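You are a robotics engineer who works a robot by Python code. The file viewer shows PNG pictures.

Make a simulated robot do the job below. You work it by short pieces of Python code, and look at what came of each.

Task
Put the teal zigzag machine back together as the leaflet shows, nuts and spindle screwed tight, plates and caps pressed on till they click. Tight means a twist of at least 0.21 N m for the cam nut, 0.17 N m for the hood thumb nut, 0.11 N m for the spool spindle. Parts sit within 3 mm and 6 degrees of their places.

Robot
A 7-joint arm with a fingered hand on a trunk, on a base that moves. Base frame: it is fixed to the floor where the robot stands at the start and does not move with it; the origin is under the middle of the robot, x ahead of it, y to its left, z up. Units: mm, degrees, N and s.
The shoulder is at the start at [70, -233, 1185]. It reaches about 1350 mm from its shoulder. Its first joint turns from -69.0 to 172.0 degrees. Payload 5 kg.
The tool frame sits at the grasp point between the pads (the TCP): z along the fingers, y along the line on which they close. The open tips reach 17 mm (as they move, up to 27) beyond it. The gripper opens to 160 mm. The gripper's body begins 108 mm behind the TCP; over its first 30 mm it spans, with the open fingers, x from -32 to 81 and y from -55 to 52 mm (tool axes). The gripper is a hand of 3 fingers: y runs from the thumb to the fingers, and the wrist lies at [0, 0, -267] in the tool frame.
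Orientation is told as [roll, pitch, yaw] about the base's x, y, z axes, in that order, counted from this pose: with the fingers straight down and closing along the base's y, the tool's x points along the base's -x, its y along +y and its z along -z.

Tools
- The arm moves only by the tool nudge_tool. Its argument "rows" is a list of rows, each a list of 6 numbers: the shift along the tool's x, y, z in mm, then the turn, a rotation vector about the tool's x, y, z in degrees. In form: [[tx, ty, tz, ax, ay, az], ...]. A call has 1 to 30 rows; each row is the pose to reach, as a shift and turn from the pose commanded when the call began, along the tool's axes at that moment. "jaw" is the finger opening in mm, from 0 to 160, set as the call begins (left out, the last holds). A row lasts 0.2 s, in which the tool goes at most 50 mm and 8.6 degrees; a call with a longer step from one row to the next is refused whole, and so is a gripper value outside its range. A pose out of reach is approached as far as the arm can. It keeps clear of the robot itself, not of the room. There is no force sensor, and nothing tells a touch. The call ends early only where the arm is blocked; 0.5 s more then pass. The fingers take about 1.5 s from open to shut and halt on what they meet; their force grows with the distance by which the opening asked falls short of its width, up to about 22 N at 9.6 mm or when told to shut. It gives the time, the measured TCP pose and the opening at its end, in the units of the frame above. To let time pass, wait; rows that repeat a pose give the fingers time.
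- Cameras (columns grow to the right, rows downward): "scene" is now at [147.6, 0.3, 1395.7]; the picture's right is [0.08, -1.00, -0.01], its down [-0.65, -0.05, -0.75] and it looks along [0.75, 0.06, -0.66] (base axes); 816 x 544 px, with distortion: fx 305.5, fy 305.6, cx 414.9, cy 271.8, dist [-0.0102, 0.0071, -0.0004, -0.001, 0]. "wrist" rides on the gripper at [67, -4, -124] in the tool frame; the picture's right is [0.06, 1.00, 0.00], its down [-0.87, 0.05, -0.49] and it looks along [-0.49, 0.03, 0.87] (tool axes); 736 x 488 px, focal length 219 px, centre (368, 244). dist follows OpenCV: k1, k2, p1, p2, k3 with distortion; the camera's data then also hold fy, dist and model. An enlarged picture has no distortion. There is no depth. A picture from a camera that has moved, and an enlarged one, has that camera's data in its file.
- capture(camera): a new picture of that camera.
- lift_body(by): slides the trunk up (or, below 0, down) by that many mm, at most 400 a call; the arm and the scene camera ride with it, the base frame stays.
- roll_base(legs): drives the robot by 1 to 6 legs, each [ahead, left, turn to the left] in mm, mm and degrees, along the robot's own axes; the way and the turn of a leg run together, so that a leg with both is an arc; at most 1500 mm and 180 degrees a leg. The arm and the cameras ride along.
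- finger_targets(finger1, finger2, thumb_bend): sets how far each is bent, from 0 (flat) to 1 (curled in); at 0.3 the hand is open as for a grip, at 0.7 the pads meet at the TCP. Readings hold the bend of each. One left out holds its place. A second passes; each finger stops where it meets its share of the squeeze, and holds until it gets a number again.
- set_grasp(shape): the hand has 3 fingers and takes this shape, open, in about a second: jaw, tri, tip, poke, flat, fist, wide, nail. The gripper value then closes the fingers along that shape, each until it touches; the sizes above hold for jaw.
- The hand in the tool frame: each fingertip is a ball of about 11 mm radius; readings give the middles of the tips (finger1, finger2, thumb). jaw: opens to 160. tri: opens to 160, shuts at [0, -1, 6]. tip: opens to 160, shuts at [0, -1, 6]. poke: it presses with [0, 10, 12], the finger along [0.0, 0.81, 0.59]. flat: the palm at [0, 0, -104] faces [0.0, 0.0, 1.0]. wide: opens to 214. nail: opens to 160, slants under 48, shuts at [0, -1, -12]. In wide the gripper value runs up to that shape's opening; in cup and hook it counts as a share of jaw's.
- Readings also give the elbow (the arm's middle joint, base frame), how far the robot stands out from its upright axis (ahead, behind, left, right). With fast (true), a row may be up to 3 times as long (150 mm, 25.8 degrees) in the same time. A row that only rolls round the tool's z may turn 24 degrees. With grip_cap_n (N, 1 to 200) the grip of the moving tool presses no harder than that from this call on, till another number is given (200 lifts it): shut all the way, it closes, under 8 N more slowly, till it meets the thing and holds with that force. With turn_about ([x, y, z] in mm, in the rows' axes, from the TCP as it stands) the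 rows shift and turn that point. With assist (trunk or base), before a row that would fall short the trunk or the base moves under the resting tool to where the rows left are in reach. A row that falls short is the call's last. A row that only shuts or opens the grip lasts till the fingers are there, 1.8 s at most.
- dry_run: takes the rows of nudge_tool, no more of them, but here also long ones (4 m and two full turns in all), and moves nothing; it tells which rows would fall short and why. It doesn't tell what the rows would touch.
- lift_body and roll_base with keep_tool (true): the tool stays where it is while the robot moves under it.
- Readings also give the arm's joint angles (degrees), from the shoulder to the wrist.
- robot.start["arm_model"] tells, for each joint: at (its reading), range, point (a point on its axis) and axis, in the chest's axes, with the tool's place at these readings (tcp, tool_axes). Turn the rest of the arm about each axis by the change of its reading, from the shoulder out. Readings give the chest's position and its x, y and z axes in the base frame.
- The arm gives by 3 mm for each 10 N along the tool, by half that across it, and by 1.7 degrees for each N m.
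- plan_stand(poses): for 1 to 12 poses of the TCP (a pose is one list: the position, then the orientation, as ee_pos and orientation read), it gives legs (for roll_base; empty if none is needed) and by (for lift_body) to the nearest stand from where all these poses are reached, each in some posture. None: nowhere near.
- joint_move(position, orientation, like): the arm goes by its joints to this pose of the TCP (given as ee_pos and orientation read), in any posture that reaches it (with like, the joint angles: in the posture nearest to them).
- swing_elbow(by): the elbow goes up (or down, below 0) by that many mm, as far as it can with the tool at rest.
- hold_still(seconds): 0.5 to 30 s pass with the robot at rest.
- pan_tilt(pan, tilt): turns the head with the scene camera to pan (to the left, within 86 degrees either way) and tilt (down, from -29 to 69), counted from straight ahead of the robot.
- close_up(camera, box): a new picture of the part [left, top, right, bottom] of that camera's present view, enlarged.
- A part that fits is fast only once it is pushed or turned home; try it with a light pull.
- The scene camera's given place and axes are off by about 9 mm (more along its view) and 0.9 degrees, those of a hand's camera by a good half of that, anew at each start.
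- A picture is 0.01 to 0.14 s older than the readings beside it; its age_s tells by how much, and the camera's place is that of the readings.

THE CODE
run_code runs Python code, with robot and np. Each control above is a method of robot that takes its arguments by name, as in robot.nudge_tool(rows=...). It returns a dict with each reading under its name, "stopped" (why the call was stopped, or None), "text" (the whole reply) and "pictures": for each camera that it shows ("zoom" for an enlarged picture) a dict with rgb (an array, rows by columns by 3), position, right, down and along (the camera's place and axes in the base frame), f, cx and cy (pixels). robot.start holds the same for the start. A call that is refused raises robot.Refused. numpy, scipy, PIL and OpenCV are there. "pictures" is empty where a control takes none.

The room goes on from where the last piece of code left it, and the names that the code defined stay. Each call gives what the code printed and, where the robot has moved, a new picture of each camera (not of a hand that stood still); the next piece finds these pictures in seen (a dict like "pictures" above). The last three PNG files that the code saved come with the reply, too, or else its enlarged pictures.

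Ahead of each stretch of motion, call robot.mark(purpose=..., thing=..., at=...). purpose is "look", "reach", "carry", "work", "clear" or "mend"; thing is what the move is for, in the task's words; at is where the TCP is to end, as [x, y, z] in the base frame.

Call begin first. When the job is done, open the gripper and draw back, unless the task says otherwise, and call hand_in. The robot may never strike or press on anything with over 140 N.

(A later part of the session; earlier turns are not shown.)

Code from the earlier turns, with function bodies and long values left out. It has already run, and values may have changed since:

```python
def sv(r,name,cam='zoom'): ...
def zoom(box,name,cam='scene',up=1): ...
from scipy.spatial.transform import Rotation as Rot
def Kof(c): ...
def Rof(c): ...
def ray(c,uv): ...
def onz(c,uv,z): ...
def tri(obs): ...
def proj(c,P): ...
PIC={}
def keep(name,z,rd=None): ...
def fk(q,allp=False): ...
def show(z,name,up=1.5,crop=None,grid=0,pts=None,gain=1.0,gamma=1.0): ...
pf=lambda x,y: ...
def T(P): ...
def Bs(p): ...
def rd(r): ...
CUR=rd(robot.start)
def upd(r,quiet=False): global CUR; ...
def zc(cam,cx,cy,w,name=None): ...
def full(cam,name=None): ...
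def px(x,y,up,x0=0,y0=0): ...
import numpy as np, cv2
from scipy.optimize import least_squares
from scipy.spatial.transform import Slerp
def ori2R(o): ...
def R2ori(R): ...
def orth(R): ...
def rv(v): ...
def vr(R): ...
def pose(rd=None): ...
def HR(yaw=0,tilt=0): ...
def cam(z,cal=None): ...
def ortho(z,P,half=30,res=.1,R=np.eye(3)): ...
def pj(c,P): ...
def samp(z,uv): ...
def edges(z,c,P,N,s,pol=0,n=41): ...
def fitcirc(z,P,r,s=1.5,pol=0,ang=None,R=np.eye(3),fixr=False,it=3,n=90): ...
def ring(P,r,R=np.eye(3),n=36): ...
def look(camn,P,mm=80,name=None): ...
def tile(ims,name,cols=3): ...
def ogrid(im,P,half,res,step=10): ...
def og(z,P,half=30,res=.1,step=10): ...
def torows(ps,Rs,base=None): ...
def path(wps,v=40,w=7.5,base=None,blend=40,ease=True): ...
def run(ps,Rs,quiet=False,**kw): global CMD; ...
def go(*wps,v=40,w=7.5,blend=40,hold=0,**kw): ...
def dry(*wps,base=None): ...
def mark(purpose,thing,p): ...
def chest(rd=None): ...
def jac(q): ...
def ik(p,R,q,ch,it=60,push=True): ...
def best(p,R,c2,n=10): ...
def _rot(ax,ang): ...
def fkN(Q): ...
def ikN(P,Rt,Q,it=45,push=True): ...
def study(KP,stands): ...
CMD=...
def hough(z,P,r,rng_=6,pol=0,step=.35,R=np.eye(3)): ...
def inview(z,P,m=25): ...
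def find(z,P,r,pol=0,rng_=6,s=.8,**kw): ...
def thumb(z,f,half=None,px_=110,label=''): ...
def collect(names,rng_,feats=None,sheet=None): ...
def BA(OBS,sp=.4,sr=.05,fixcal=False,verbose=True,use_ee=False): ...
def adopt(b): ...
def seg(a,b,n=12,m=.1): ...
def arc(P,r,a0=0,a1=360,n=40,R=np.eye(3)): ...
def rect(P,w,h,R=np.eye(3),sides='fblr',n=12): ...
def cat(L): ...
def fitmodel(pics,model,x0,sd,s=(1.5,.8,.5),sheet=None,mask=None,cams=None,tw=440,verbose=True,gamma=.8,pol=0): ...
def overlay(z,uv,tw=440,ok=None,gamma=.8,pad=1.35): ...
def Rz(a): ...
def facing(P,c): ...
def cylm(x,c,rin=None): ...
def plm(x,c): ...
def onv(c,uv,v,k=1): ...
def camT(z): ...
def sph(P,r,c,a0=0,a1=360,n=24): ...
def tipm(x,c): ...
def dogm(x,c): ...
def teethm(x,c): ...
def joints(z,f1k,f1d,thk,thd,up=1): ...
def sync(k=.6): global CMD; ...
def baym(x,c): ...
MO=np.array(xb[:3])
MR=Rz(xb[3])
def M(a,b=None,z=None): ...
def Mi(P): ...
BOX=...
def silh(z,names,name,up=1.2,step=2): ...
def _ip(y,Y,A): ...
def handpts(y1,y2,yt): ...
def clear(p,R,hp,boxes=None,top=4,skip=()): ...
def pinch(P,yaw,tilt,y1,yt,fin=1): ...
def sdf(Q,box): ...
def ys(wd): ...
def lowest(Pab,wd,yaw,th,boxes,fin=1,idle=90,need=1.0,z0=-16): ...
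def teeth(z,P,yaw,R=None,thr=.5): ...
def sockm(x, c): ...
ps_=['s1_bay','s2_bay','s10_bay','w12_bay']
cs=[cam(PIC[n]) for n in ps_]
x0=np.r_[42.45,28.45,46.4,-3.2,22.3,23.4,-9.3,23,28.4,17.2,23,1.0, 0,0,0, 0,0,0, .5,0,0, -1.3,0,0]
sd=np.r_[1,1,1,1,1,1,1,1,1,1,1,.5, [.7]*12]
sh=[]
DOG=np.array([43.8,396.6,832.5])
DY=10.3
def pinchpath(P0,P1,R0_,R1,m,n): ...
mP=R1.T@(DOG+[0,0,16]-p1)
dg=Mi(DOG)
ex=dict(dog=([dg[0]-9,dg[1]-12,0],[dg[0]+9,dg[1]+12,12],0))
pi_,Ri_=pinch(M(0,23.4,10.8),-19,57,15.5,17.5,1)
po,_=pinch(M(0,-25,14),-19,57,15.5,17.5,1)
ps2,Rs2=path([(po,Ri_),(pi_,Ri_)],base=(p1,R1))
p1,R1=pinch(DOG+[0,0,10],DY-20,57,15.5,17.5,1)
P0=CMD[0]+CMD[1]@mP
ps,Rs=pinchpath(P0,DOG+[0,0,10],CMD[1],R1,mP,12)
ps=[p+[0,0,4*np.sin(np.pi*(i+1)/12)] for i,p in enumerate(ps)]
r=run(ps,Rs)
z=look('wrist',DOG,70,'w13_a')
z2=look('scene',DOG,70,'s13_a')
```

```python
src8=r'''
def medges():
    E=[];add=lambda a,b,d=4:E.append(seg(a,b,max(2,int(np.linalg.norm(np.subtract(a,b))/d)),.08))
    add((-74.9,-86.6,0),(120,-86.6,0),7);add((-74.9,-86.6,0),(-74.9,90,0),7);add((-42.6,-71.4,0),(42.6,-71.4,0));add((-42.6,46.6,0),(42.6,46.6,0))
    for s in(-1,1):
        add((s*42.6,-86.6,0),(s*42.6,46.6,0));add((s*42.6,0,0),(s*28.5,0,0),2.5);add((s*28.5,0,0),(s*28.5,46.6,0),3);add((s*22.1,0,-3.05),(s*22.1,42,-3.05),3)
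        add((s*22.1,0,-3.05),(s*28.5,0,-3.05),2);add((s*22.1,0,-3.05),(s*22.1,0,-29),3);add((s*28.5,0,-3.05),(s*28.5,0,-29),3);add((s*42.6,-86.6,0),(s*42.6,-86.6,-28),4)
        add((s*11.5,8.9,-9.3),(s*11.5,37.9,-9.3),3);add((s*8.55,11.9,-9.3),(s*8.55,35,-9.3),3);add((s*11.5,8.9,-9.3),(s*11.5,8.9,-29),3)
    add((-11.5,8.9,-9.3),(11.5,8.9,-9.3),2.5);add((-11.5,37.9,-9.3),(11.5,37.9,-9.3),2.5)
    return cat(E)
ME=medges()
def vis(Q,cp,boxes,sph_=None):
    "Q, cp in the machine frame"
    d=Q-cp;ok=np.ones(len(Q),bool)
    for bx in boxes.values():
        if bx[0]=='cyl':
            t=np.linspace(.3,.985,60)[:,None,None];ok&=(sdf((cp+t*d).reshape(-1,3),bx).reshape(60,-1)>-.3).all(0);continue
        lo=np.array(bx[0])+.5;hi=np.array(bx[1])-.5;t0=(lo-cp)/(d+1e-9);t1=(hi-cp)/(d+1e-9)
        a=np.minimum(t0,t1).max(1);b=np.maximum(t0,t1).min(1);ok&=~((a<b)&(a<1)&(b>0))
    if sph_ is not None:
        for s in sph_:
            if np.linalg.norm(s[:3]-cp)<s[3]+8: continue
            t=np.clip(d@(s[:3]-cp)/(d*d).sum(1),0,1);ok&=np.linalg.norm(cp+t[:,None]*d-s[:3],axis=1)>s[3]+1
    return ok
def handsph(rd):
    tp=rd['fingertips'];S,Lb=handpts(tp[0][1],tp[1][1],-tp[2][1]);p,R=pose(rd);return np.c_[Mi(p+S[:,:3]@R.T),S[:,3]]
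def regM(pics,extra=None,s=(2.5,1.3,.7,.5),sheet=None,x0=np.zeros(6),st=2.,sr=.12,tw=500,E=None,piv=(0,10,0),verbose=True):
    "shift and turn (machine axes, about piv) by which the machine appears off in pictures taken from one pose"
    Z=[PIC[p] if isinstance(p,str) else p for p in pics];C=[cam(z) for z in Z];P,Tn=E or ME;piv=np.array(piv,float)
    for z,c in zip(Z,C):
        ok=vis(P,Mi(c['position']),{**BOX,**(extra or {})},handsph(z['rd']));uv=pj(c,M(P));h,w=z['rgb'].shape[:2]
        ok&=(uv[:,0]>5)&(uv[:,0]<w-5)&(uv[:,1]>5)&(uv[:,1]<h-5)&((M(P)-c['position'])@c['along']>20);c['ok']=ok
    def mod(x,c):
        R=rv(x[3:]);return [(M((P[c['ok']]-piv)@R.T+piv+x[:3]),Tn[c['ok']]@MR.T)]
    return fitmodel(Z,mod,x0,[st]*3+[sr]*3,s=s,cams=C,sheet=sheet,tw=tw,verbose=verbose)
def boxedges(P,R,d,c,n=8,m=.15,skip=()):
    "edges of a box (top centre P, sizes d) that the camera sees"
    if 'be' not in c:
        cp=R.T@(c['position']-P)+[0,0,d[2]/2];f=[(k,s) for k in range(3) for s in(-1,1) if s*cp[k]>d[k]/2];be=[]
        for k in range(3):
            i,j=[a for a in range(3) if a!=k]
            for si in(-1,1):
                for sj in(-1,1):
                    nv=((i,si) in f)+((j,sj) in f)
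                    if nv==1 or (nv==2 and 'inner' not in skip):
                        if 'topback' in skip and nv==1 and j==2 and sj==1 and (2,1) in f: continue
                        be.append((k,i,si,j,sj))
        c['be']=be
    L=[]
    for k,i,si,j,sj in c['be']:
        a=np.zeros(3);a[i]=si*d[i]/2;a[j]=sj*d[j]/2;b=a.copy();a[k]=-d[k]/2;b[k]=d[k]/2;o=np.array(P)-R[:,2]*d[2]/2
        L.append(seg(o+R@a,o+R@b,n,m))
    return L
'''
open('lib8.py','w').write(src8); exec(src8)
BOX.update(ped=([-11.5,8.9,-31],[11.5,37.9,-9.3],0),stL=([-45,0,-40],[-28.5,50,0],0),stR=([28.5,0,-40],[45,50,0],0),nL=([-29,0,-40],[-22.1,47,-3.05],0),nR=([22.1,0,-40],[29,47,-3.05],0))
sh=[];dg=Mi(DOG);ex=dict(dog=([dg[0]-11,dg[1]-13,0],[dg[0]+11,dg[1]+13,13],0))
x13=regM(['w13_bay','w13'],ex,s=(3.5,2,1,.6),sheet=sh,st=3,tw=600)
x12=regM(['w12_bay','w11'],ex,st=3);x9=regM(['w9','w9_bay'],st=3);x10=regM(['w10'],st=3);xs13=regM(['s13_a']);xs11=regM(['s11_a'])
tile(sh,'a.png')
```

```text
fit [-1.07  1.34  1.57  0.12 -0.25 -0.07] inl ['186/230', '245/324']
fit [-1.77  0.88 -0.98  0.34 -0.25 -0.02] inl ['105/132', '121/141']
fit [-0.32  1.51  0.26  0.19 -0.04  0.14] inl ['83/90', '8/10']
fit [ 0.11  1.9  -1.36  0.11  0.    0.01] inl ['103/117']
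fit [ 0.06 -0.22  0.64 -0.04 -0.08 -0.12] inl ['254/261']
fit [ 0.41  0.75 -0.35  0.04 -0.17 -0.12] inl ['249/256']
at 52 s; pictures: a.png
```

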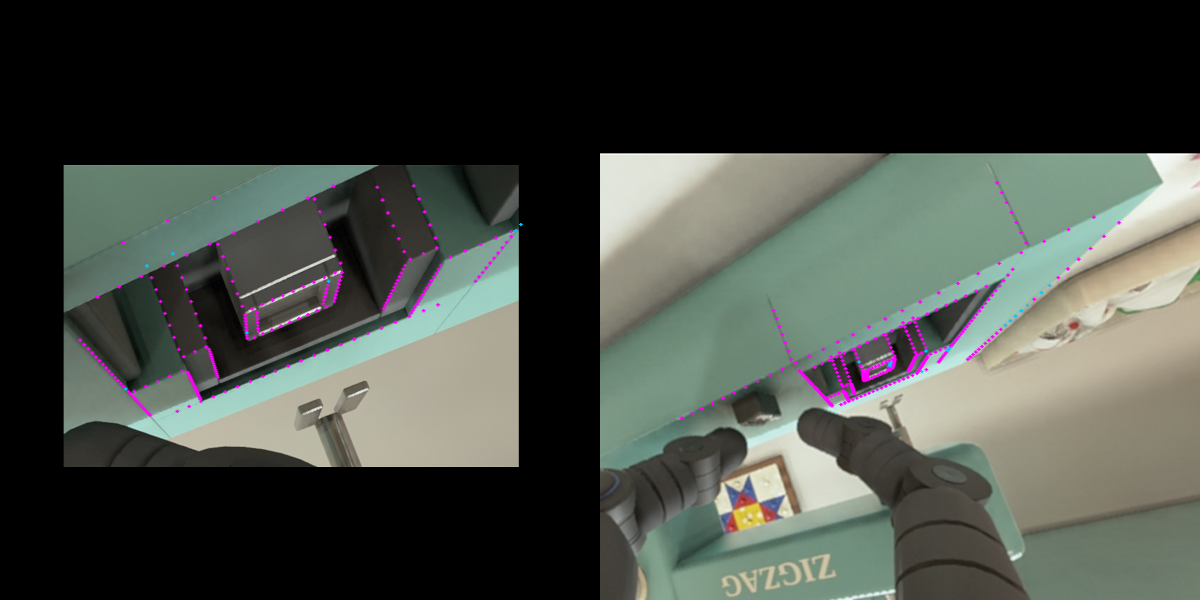

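```python
src9=r'''
def camM(z,x,piv=(0,10,0)):
    "camera moved so that the machine appears at its nominal place"
    z=PIC[z] if isinstance(z,str) else z;c=cam(z);Rw=MR@rv(x[3:])@MR.T;o=M(piv)
    p=Rw.T@(c['position']-o-MR@x[:3])+o;R=Rw.T@Rof(c);c.update(position=p,right=R[:,0],down=R[:,1],along=R[:,2]);return c
def toolof(c):
    ct=camT(c);R=Rof(c)@Rof(ct).T;return c['position']-R@ct['position'],R
def fittips(z,which,sheet=None,arcs=None):
    z=PIC[z] if isinstance(z,str) else z;tp=np.array(z['rd']['fingertips']);c=camT(z);arcs=arcs or {0:(130,270),1:(135,270),2:(-100,40)};out={}
    for k in which:
        t0=tp[k].copy();t0[0]=(15,-15,0)[k];r_=(10.4,10.4,11.7)[k]
        x=fitmodel([z],lambda x,c:[sph(x,r_,c,*arcs[k],24)],t0,[.05,2,1.],s=(1.5,.8,.5),cams=[c],sheet=sheet,tw=300,verbose=False);out[k]=x
    return out
'''
open('lib9.py','w').write(src9); exec(src9)
cs=[camM('w13_a',x13),camM('w11_a',x12)];sh=[]
def dogb(x,c): return boxedges(np.array([x[0],x[1],MO[2]+x[5]]),Rz(x[2]),x[3:6],c,skip=('inner','topback') if c['position'][2]<900 else ('inner',))
xd=fitmodel(['w13_a','w11_a'],dogb,[44.6,395.6,10.3,15.8,21.8,11.3],[3,3,2,.4,.4,1],s=(1.5,.8,.4),cams=cs,sheet=sh,tw=450)
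tp=fittips('w13_a',(0,2),sh);print(tp)
pT,RT=toolof(cs[0]);print('tool',pT,CMD[0],vr(RT@CMD[1].T));print([Mi(pT+RT@tp[k]) for k in(0,2)],Mi([xd[0],xd[1],MO[2]]))
tile(sh,'a.png',cols=4)
```

```text
fit [ 45.95 396.43  10.78  15.55  21.37   9.33] inl ['21/32', '31/47']
{0: array([14.98, 25.06,  5.68]), 2: array([ -0.01, -21.61,   4.26])}
tool [ 48.71 394.51 852.22] [ 47.14 395.55 852.37] [-0.11  0.25  0.21]
[array([ 46.23, -60.65,  25.95]), array([ 93.73, -71.53,  20.43])] [ 72.   -65.61   0.  ]
at 52 s; pictures: a.png
```

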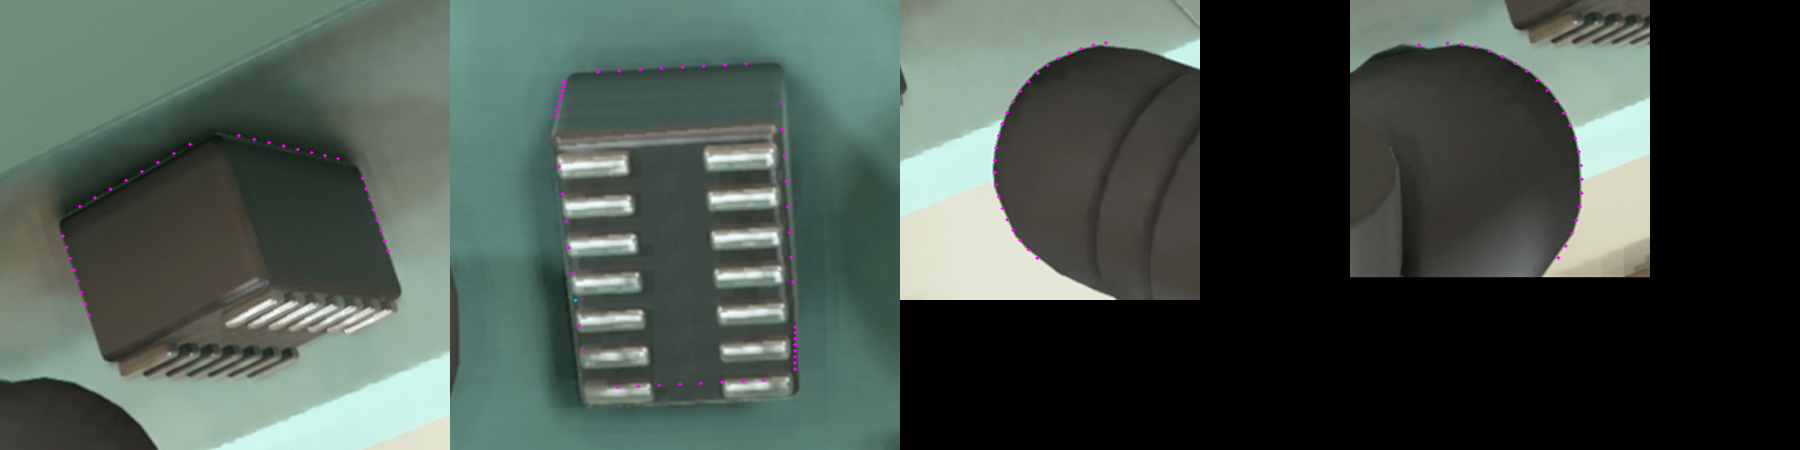

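```python
BOX['head']=([-34.7,-13,65],[31,55,134],6)
def pinch2(Pt,yaw,tilt,roll,y1,yt,zf=6.1,zt=4.4):
    "thumb ball centre at Pt; roll>0 puts the finger lower than the thumb"
    f=np.array([15,y1,zf]);t=np.array([0,-yt,zt]);a=(f-t)/np.linalg.norm(f-t)
    z_=np.array([0,0,1.])-a*a[2];z_/=np.linalg.norm(z_);G=np.stack([np.cross(a,z_),a,z_],1)
    R=Rz(yaw)@rv([0,-roll,0])@HR(0,tilt)@G.T
    return np.array(Pt,float)-R@t,R
hp=handpts(15,89,17.8)
for rel in (-4,-8):
  for th in (57,60,63):
    for roll in (2,4):
      o=[]
      for b0 in (19,23.4):
        p,R=pinch2(M(18.2,b0+18*np.tan(np.radians(rel)),11),1+rel,th,roll,15,17.8);o.append(clear(p,R,hp,top=3,skip=('f1tip','thtip'),boxes={k:v for k,v in BOX.items() if k!='foot'}))
      print(rel,th,roll,Mi(p+R@[15,15,6.1]).round(1),*o)
```

```text
-4 57 2 [-17.8  24.7   9.7] [(2.2, 'thd', 'stR'), (2.3, 'f2p', 'head'), (3.7, 'f1d', 'stL')] [(-0.1, 'f2p', 'head'), (2.2, 'thd', 'stR'), (3.6, 'thm', 'stR')]
-4 57 4 [-17.7  24.6   8.5] [(2.4, 'thd', 'stR'), (2.5, 'f1d', 'stL'), (4.2, 'thm', 'stR')] [(2.3, 'f2p', 'head'), (2.4, 'thd', 'stR'), (2.5, 'f1d', 'stL')]
-4 60 2 [-17.8  24.7   9.7] [(1.7, 'thd', 'stR'), (2.8, 'thm', 'stR'), (3.6, 'f1d', 'stL')] [(1.7, 'thd', 'stR'), (2.3, 'f2p', 'head'), (2.6, 'thm', 'stR')]
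-4 60 4 [-17.7  24.6   8.5] [(1.9, 'thd', 'stR'), (2.4, 'f1d', 'stL'), (3.3, 'thm', 'stR')] [(1.9, 'thd', 'stR'), (2.4, 'f1d', 'stL'), (3.1, 'thm', 'stR')]
-4 63 2 [-17.8  24.7   9.7] [(1.0, 'thd', 'stR'), (1.8, 'thm', 'stR'), (3.5, 'f1d', 'stL')] [(1.0, 'thd', 'stR'), (1.6, 'thm', 'stR'), (3.5, 'f1d', 'stL')]
-4 63 4 [-17.7  24.6   8.5] [(1.4, 'thd', 'stR'), (2.3, 'f1d', 'stL'), (2.3, 'thm', 'stR')] [(1.4, 'thd', 'stR'), (2.0, 'thm', 'stR'), (2.3, 'f1d', 'stL')]
-8 57 2 [-17.5  25.9   9.7] [(2.4, 'thd', 'stR'), (2.6, 'f2p', 'head'), (3.8, 'f1d', 'stL')] [(1.0, 'f2p', 'head'), (2.4, 'thd', 'stR'), (3.6, 'thm', 'stR')]
-8 57 4 [-17.5  25.9   8.5] [(2.5, 'f1d', 'stL'), (2.6, 'thd', 'stR'), (4.6, 'thm', 'stR')] [(2.5, 'f1d', 'stL'), (2.6, 'thd', 'stR'), (3.5, 'f2p', 'head')]
-8 60 2 [-17.5  25.9   9.7] [(1.9, 'thd', 'stR'), (3.3, 'thm', 'stR'), (3.6, 'f1d', 'stL')] [(1.9, 'thd', 'stR'), (2.6, 'thm', 'stR'), (3.0, 'f2p', 'head')]
-8 60 4 [-17.5  25.9   8.5] [(2.1, 'thd', 'stR'), (2.4, 'f1d', 'stL'), (3.7, 'thm', 'stR')] [(2.1, 'thd', 'stR'), (2.4, 'f1d', 'stL'), (3.1, 'thm', 'stR')]
-8 63 2 [-17.5  25.9   9.7] [(1.2, 'thd', 'stR'), (2.4, 'thm', 'stR'), (3.5, 'f1d', 'stL')] [(1.2, 'thd', 'stR'), (1.6, 'thm', 'stR'), (3.5, 'f1d', 'stL')]
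-8 63 4 [-17.5  25.9   8.5] [(1.6, 'thd', 'stR'), (2.3, 'f1d', 'stL'), (2.8, 'thm', 'stR')] [(1.6, 'thd', 'stR'), (2.0, 'thm', 'stR'), (2.3, 'f1d', 'stL')]
at 52 s; pictures: none, as the robot has not moved
```

```python
def rel(p,R,pT,RT):
    "command that brings the tool to p,R, given that it truly stands at pT,RT"
    dR=CMD[1]@RT.T;return CMD[0]+dR@(np.array(p)-pT),orth(dR@R)
Dc=np.array([xd[0],xd[1],MO[2]]);DY=xd[2]
pg,Rg=pinch2(Dc+Rz(DY)@[18.1,-2.0,13.1],DY-5,58.5,2.3,13.2,19.6,5.9,4.3)
print([Rz(DY).T@(pg+Rg@np.array(t)-Dc) for t in([15,13.2,5.9],[15,25.1,5.7],[0,-19.6,4.3],[0,-21.6,4.3])],clear(pg,Rg,handpts(25,89,21.6),top=5))
pc,Rc=rel(pg,Rg,pT,RT)
mark('reach','feed dog',pc)
r=go((pc+[0.6,0,7],Rc),(pc,Rc),v=6,w=6,blend=2)
z=look('wrist',Dc+[0,0,8],70,'w14_a');look('wrist',M(0,22,-5),80,'w14_bay');full('wrist','w14');show(z,'a.png',up=1.4,gamma=.7)
```

```text
[array([-17.84,   1.14,  11.65]), array([-28.6 ,   4.1 ,  15.79]), array([18.1, -2. , 13.1]), array([19.91, -2.53, 12.42])] [(0.4, 'thtip', 'bedR'), (1.7, 'thd', 'bedR'), (4.6, 'f1tip', 'bedR'), (5.4, 'thm', 'bedR'), (8.1, 'f1d', 'bedF')]
t 53.1 stop None T [ 44.44 396.86 844.4 ] ori [32.3, -51.6, -0.6] w 33.0 tips [[15.1, 25.2, 6.5], [-14.8, 96.1, 4.5], [0.2, -20.6, 5.0]] q [95.8, 53.7, -139.5, 127.5, 15.4, -59.6, 31.9] elb [ 472.81   63.94 1291.1 ]
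  err [-0.25 -0.17  0.91] [-0.17 -0.17 -0.19]
at 53 s; pictures: scene, wrist, a.png
```

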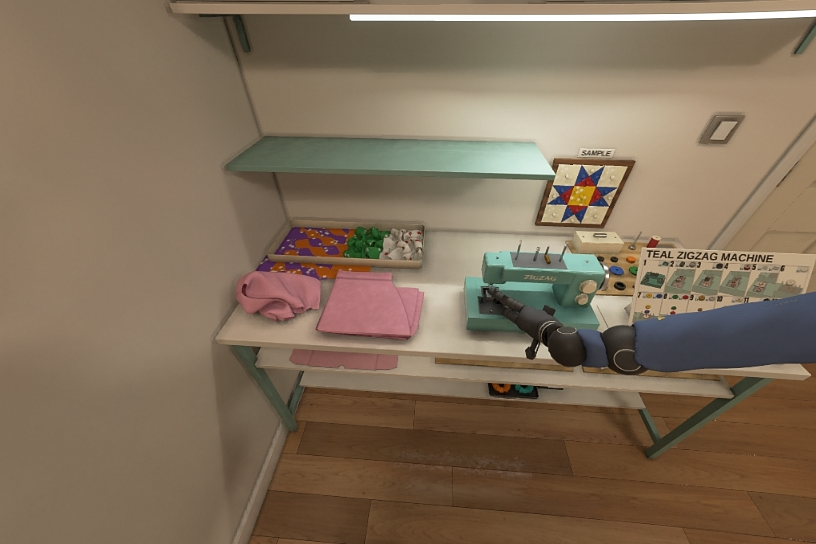

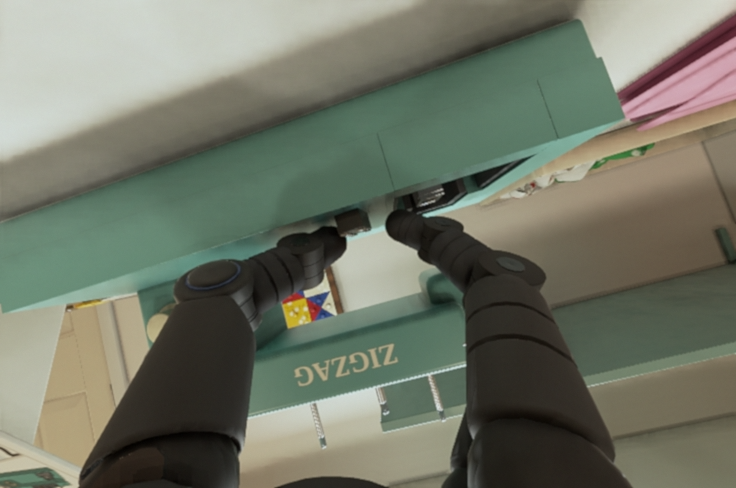

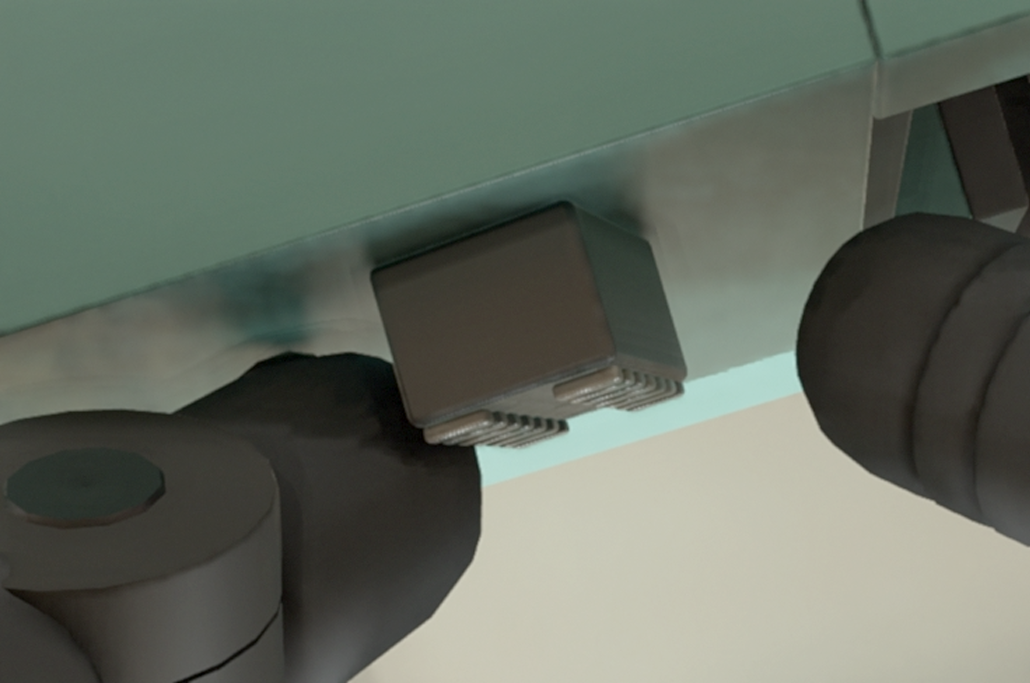

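```python
print(CUR['bend'])
sh=[];x14=regM(['w14_bay','w14','w14_a'],ex,st=3,sheet=None)
c=camM('w14_a',x14)
def dogc(x,c): return boxedges(np.array([x[0],x[1],x[6]+x[5]]),Rz(x[2]),x[3:6],c,skip=('topback',))
x_=fitmodel(['w14_a'],dogc,[xd[0],xd[1],DY,15.5,21.4,11.2,MO[2]],[2,2,1,.1,.1,.5,1],s=(1.5,.8,.4),cams=[c],sheet=sh,tw=450)
tp=fittips('w14_a',(0,2),sh,{0:(130,270),2:(-15,45)});pT,RT=toolof(c);D2=np.array([x_[0],x_[1],x_[6]])
print(tp,[Rz(x_[2]).T@(pT+RT@t-D2) for t in (tp[0],tp[2],[15,13.2,5.9],[0,-19.6,4.3])])
tile(sh,'a.png');z=look('scene',M(20,-40,40),70,'s14_a');show(z,'b.png',up=1.2,gamma=.7)
```

```text
[0.63, 0.26, 0.65]
fit [-0.4   2.01  0.96  0.12  0.01 -0.02] inl ['109/174', '159/241', '19/30']
fit [ 44.51 394.41  10.58  15.55  21.4   11.79 822.55] inl ['39/56']
{0: array([14.98, 25.03,  5.67]), 2: array([ -0.  , -20.36,   4.08])} [array([-27.41,   6.5 ,  15.52]), array([19.88, -0.15, 12.99]), array([-16.71,   3.52,  11.45]), array([19.21,  0.24, 13.12])]
at 53 s; pictures: a.png, b.png
```

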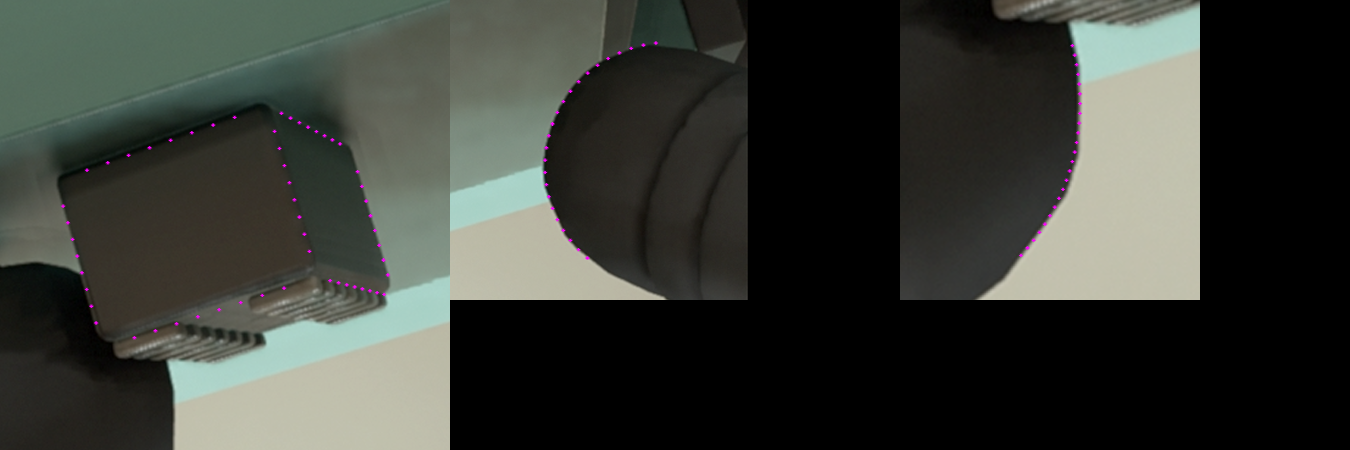

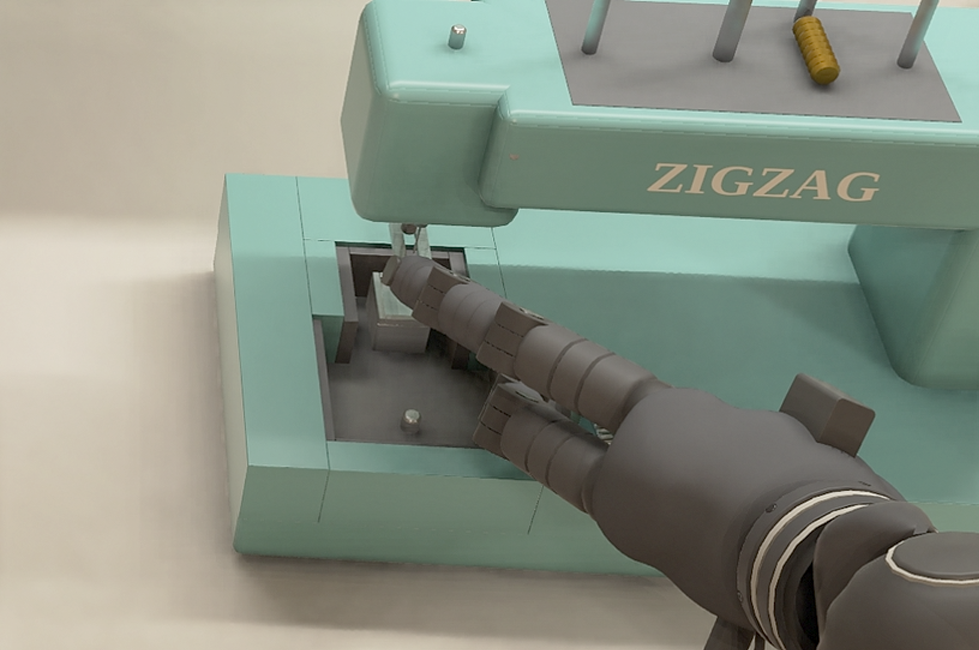

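```python
r=upd(robot.finger_targets(finger1=.73,thumb_bend=.70));print(CUR['bend'])
za=look('wrist',Dc+[0,0,8],70,'w15_a')
mark('carry','feed dog',M(0,23,19))
r=go((CMD[0]+[0,0,6],None),v=3);print(CUR['bend'])
zb=look('wrist',Dc+[0,0,14],70,'w16_a');tile([(255*(z['rgb']/255.)**.7).astype(np.uint8) for z in(za,zb)],'a.png')
```

```text
t 54.2 stop None T [ 43.78 397.5  845.1 ] ori [32.4, -51.5, -0.6] w 20.8 tips [[15.1, 15.0, 5.2], [-14.8, 96.1, 4.5], [0.0, -16.6, 6.2]] q [95.7, 53.7, -139.5, 127.6, 15.7, -59.6, 31.7] elb [ 472.81   63.94 1291.1 ]
[0.68, 0.26, 0.69]
t 55.1 stop None T [ 43.9  394.84 848.1 ] ori [32.4, -51.4, -0.6] w 20.8 tips [[15.1, 15.0, 5.2], [-14.8, 96.1, 4.5], [0.7, -18.3, 7.0]] q [93.2, 55.7, -135.1, 127.9, 13.2, -59.5, 30.8] elb [ 483.38   49.45 1279.  ]
  err [-0.79 -2.19 -1.39] [-0.31 -0.01 -0.11]
[0.68, 0.26, 0.69]
at 55 s; pictures: scene, wrist, a.png
```

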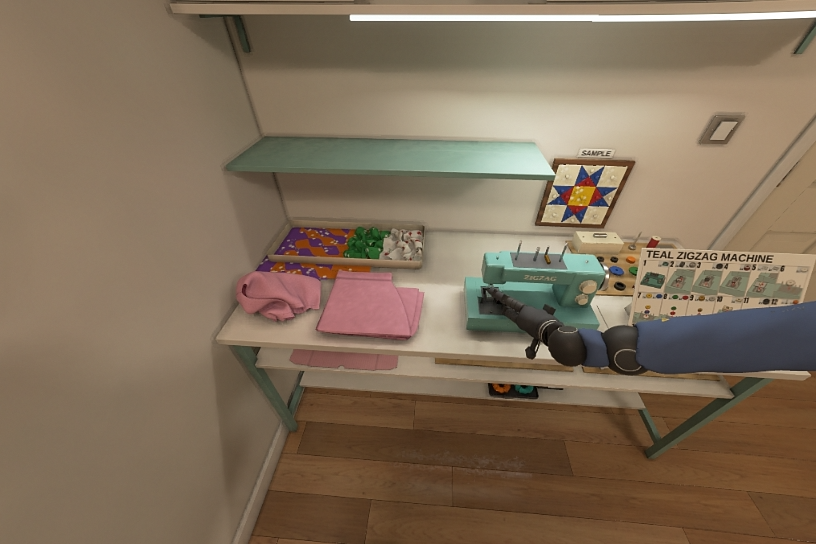

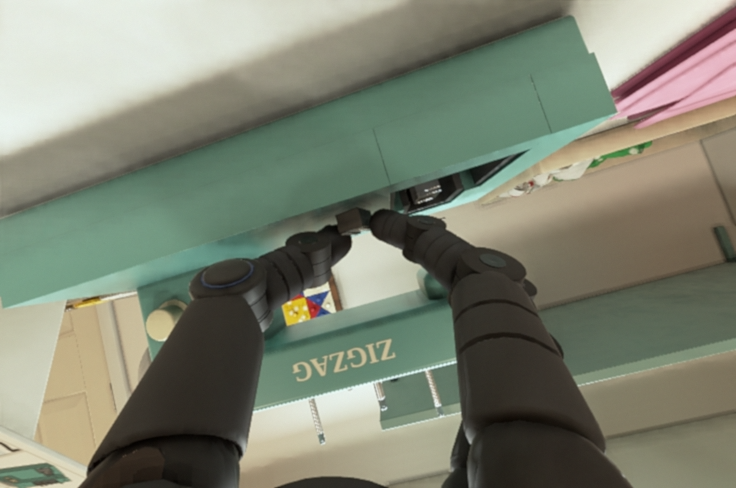

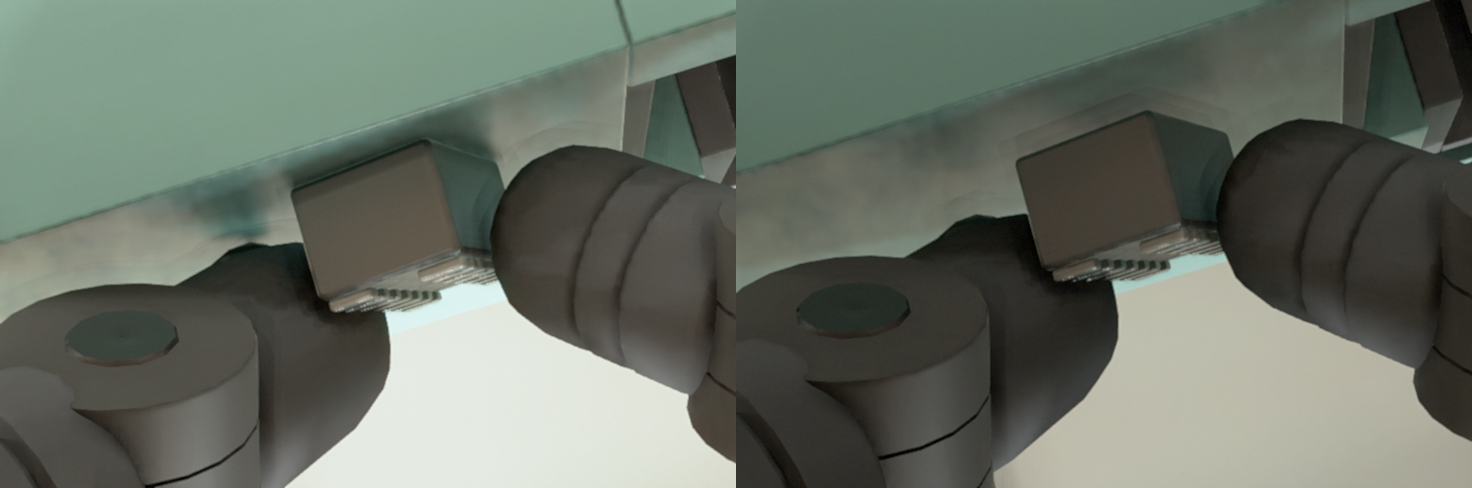

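```python
src10=r'''
def rbox(Pc,R,d,r,c,n=10,m=.14,only=None,drop=()):
    "outline of a rounded box (centre Pc); edges are named by their two faces: l r f b d u"
    if 'rb' not in c:
        cp=R.T@(c['position']-Pc);f=[(k,s) for k in range(3) for s in(-1,1) if s*cp[k]>d[k]/2-r];be=[]
        for k in range(3):
            i,j=[a for a in range(3) if a!=k]
            for si in(-1,1):
                for sj in(-1,1):
                    nm='lrfbdu'[2*i+(si>0)]+'lrfbdu'[2*j+(sj>0)];nv=((i,si) in f)+((j,sj) in f)
                    if (nm in only if only else nv==1) and nm not in drop: be.append((k,i,si,j,sj,nv))
        c['rb']=be
    L=[]
    for k,i,si,j,sj,nv in c['rb']:
        a=np.zeros(3);a[i]=si*(d[i]/2-r);a[j]=sj*(d[j]/2-r);out=np.zeros(3);out[i]=si;out[j]=sj
        if nv==2: nn=out/np.sqrt(2)
        else:
            nn=np.cross(np.eye(3)[k],R.T@(c['position']-Pc)-a);nn/=np.linalg.norm(nn);nn*=np.sign(nn@out)
        a=a+r*nn;b=a.copy();a[k]=-d[k]/2;b[k]=d[k]/2;L.append(seg(Pc+R@a,Pc+R@b,n,m))
    return L
def manual(z,uvs,model,x0,sd,c):
    f=lambda x:np.r_[((pj(c,model(x))-uvs)/.7).ravel(),(x-x0)/sd];so=least_squares(f,x0);print('rms px',np.abs(so.fun[:uvs.size]).mean()*.7);return so.x
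'''
open('lib10.py','w').write(src10); exec(src10)
def big(n,P,c,name,half=170,up=3.6,gamma=.6):
    uv=pj(c,P)[0];z=PIC[n];cr=[int(uv[0]-half),int(uv[1]-half*.8),int(uv[0]+half),int(uv[1]+half*.8)];show(z,name,up=up,crop=cr,gamma=gamma,grid=20);return cr
print(big('w14_a',Dc+[0,0,5],camM('w14_a',x14),'a.png'))
c=camT(PIC['w16_a']);p_,R_=pose();print(big('w16_a',R_.T@(Dc+[-1,1,12]-p_),c,'b.png'))
```

```text
[199, 89, 539, 361]
[214, 94, 554, 366]
at 55 s; pictures: a.png, b.png
```

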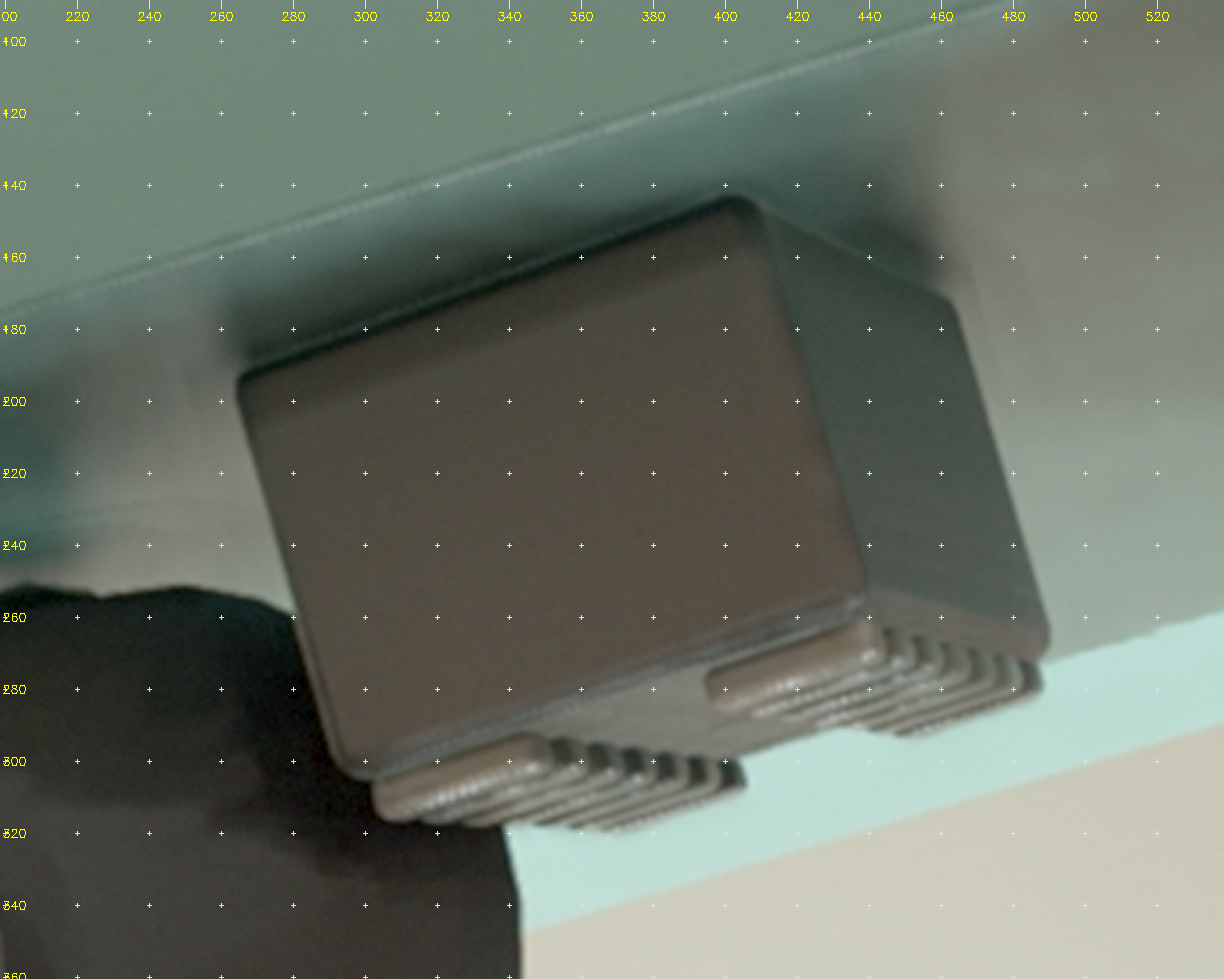

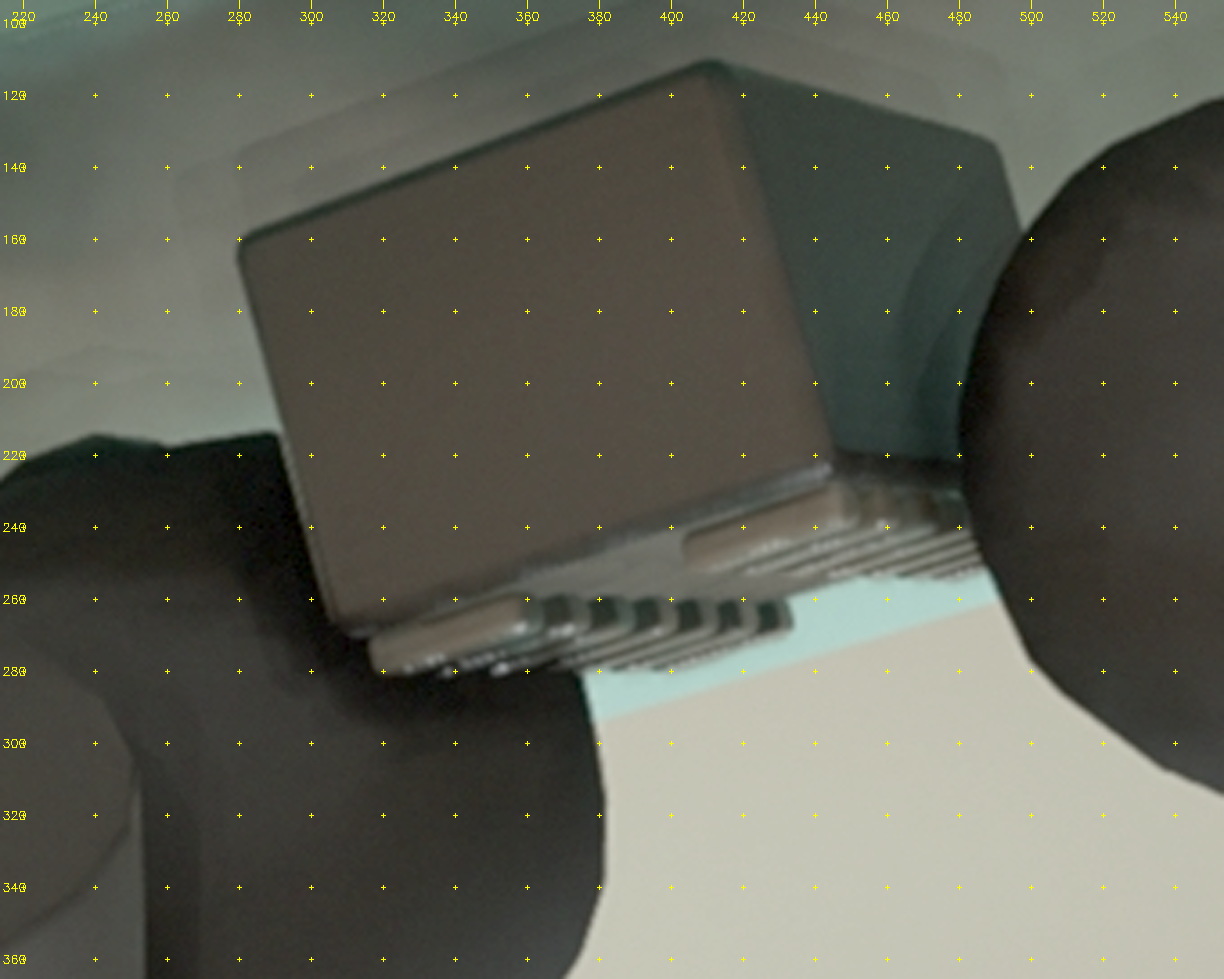

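```python
def dogE(Pc,R,d,c):
    L=rbox(Pc,R,d,.6,c,only=c['only'])
    if c.get('bu'): L.append(seg(Pc+R@[-2,d[1]/2-.45,d[2]/2-.03],Pc+R@[1.5,d[1]/2-.45,d[2]/2-.03],5))
    return L
def dm(x,c):
    k=c['k'];return dogE(np.array([x[0],x[1],MO[2]+x[5]/2])+x[6+3*k:9+3*k],Rz(x[2]),x[3:6],c)
ps_=['w11_a','w13_a','w14_a'];cs=[camM('w11_a',x12),camM('w13_a',x13),camM('w14_a',x14)]
for k,c in enumerate(cs): c['k']=k
cs[0]['only']=['fd','lu','ru'];cs[1]['only']=['fd','ld','rf','lb','lf'];cs[2]['only']=['fd','ld','rf','lb','lf'];cs[2]['bu']=cs[1]['bu']=cs[0]['bu']=1
sh=[];x=fitmodel(ps_,dm,np.r_[45.8,396.3,10.6,15.8,21.8,11.6,0,0,0,0,0,0,-1.2,-1.5,.6],np.r_[3,3,2,.5,.5,1,.1,.1,.3,[1]*6],s=(.8,.5,.3),cams=cs,sheet=sh,tw=420)
DD=x[3:6].copy();c14=cs[2];P14=np.array([x[0],x[1],MO[2]+x[5]/2])+x[12:15];pT,RT=toolof(c14)
Pin0=RT.T@(P14-pT);Rin0=RT.T@Rz(x[2]);print(Pin0)
def fitdog(n,Pin,Rin,sheet=None,s=(1.5,.8,.4,.3),sd=(2,2,2,6,6,6)):
    c=camT(PIC[n]);c['only']=['fd','ld','rf','lb','lf'];c['bu']=1
    y=fitmodel([n],lambda y,c:dogE(Pin+Rin@y[:3],Rin@rv(y[3:]),DD,c),np.zeros(6),sd,s=s,cams=[c],sheet=sheet,tw=420)
    return Pin+Rin@y[:3],Rin@rv(y[3:])
Pin,Rin=fitdog('w16_a',Pin0+Rin0@[-.3,0,0],Rin0@rv([0,0,7]),sh);print(Pin,vr(Rin0.T@Rin),Rin0.T@(Pin-Pin0))
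tile(sh,'a.png',cols=4)
```

```text
fit [ 45.74 396.47   9.69  16.18  21.89  11.84  -0.01  -0.01   0.1    0.48   0.72  -0.09  -1.08  -0.82   0.56] inl ['28/35', '45/55', '40/54']
[13.66 -4.92  8.15]
fit [-0.72  0.94 -0.46  0.06  0.64 -0.35] inl ['43/55']
[14.1  -3.83  9.06] [0.02 0.64 6.65] [-1.13  0.84 -0.46]
at 55 s; pictures: a.png
```

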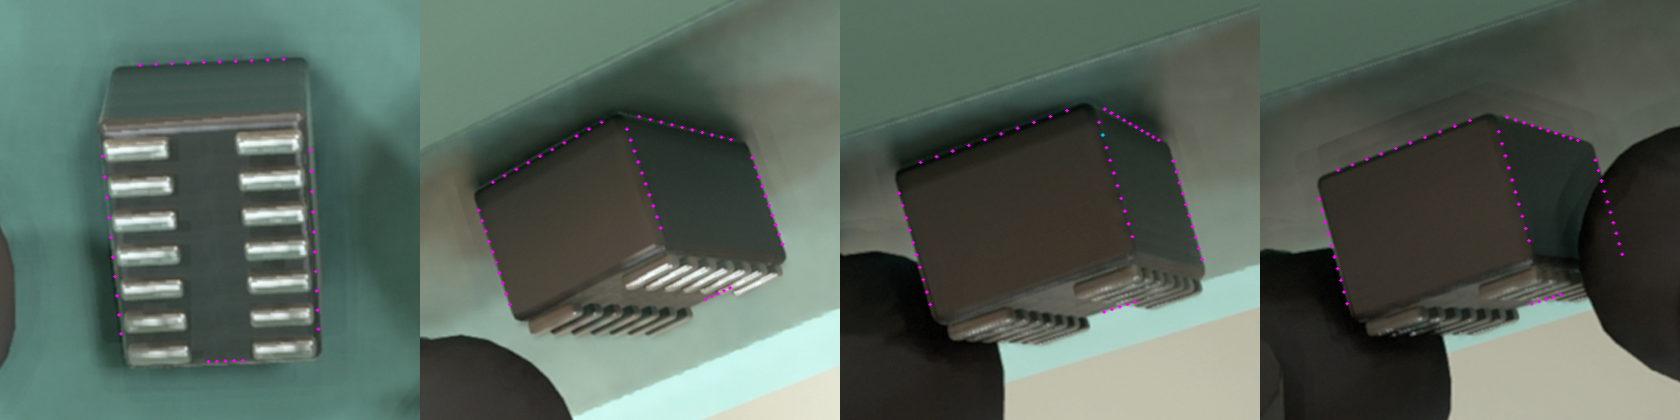

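```python
DD=np.array([16.05,21.95,11.9])
def hold2tool(Pm,Rm,Pin,Rin):
    "tool pose that puts the held part at Pm (machine frame) with axes Rm"
    R=MR@Rm@Rin.T;return M(Pm)-R@Pin,R
x16=regM([full('wrist','w16'),look('wrist',M(0,22,-5),80,'w16_bay')],ex,st=3);pT,RT=toolof(camM('w16',x16));print(pT-CMD[0])
hp=handpts(15,96,17.5)
wp=[hold2tool(P,np.eye(3),Pin,Rin) for P in ([30,-52,13],[2,-35,9],[0,-12,5.5],[0,5,3.4],[0,23.2,3.2])]
for p,R in wp: print(Mi(p+R@[0,-17.5,5.5]).round(1),Mi(p+R@[15,15,5.8]).round(1),clear(p,R,hp,top=4))
cw=[rel(p,R,pT,RT) for p,R in wp[:3]]
ps,Rs=path(cw,v=14,w=4,blend=14);print(len(ps),min(clear(p+pT-CMD[0],R,hp,top=1)[0] for p,R in zip(ps,Rs)))
print(robot.dry_run(rows=torows(ps,Rs))['text'])
```

```text
fit [-1.15  0.9   0.72  0.08 -0.13 -0.  ] inl ['183/258', '146/193']
[-0.46 -1.48 -1.46]
[ 47.9 -54.   21.6] [ 12.6 -48.4  20.1] [(-1.4, 'f2d', 'head'), (-1.1, 'f2tip', 'head'), (10.1, 'thtip', 'bedR'), (11.3, 'thd', 'bedR')]
[ 19.9 -37.   17.6] [-15.4 -31.4  16.1] [(13.0, 'thm', 'bedF'), (13.3, 'thd', 'bedF'), (16.6, 'thtip', 'lR'), (17.6, 'f1d', 'bedL')]
[ 17.9 -14.   14.1] [-17.4  -8.4  12.6] [(6.9, 'f1tip', 'nL'), (8.5, 'f1d', 'stL'), (11.5, 'thtip', 'stR'), (12.2, 'thd', 'bedR')]
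[17.9  3.  12. ] [-17.4   8.6  10.5] [(0.9, 'f1tip', 'foot'), (2.5, 'thtip', 'foot'), (3.3, 'f1d', 'foot'), (4.5, 'thd', 'stR')]
[17.9 21.2 11.8] [-17.4  26.8  10.3] [(-1.2, 'thtip', 'foot'), (-0.0, 'thd', 'foot'), (0.7, 'f1tip', 'foot'), (2.7, 'f1d', 'foot')]
10 (-3.7, 'f2tip', 'head')
every row is in reach
fingertips at the last pose, as now bent (base frame): [[362.0, 275.0, 836.0], [365.0, 345.0, 887.0], [378.0, 244.0, 837.0]]
at 55 s; pictures: scene, wrist, 213_zoom.png
```

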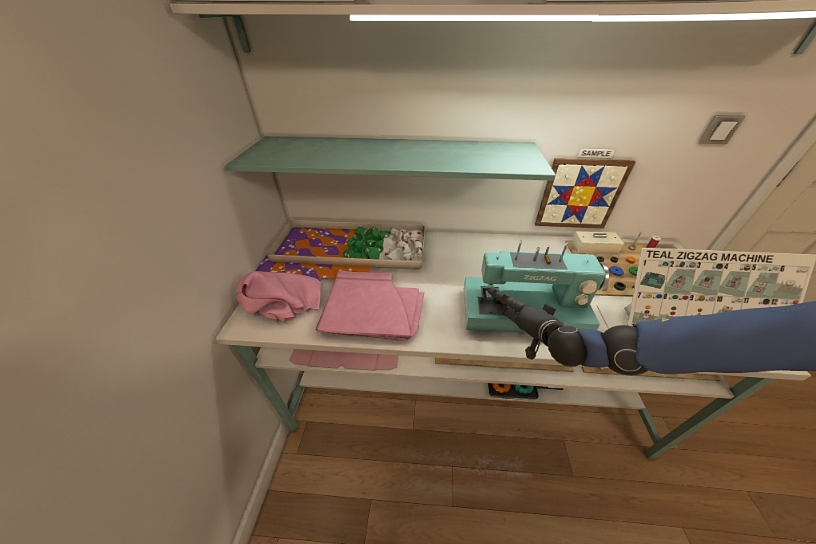

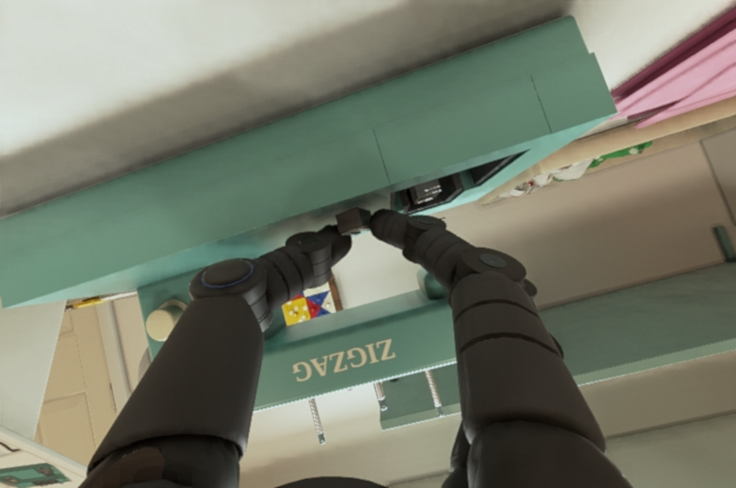

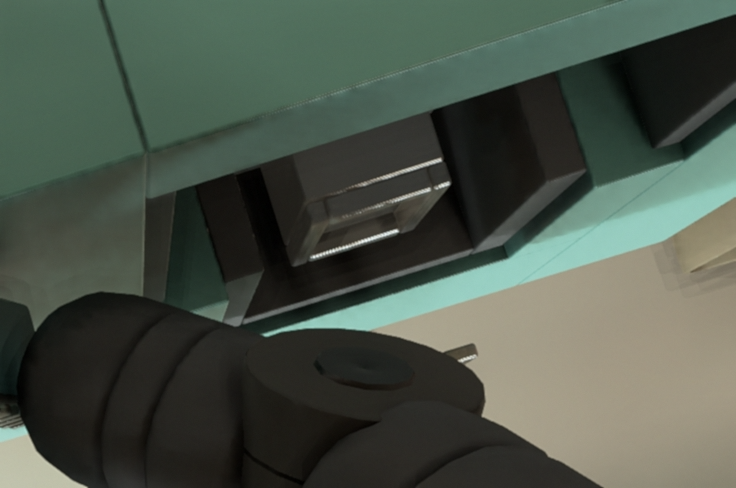

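```python
wp=[hold2tool(P,Rz(y),Pin,Rin) for P,y in (([35,-68,11],11),([4,-56,10],3),([0,-30,6],0),([0,-9,2.5],0))]
cw=[rel(p,R,pT,RT) for p,R in wp]
ps,Rs=path(cw,v=14,w=4,blend=12);print(len(ps),[clear(p+pT-CMD[0],R,hp,top=1)[0] for p,R in zip(ps,Rs)])
mark('carry','feed dog',hold2tool([0,23.2,2],np.eye(3),Pin,Rin)[0])
if min(clear(p+pT-CMD[0],R,hp,top=1)[0][0] for p,R in zip(ps,Rs))>2:
    r=run(ps,Rs);print(CUR['bend'])
    full('wrist','w17');z=look('wrist',M(0,5,-2),100,'w17_bay');za=look('wrist',M(0,-9,2),70,'w17_a');zs=look('scene',M(0,0,0),70,'s17_a')
    tile([(255*(z['rgb']/255.)**.7).astype(np.uint8) for z in(z,zs)],'a.png')
```

```text
10 [(5.9, 'f1tip', 'bedR'), (6.8, 'f1tip', 'bedF'), (7.3, 'f1tip', 'bedF'), (7.8, 'thtip', 'bedR'), (9.5, 'thd', 'bedF'), (9.8, 'thd', 'bedF'), (10.7, 'thm', 'bedF'), (11.6, 'thd', 'bedR'), (5.7, 'f1tip', 'nL'), (3.3, 'f1tip', 'nL')]
t 57.7 stop None T [-27.11 454.61 843.2 ] ori [32.1, -52.1, -15.4] w 20.2 tips [[15.1, 15.0, 5.2], [-14.8, 96.1, 4.5], [-0.1, -16.6, 8.7]] q [61.0, 46.3, -85.7, 120.2, -30.6, -80.0, 53.2] elb [ 412.77   75.51 1083.9 ]
  err [-2.1   1.94  0.58] [0.09 0.19 0.19]
[0.68, 0.26, 0.7]
at 58 s; pictures: scene, wrist, a.png
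```

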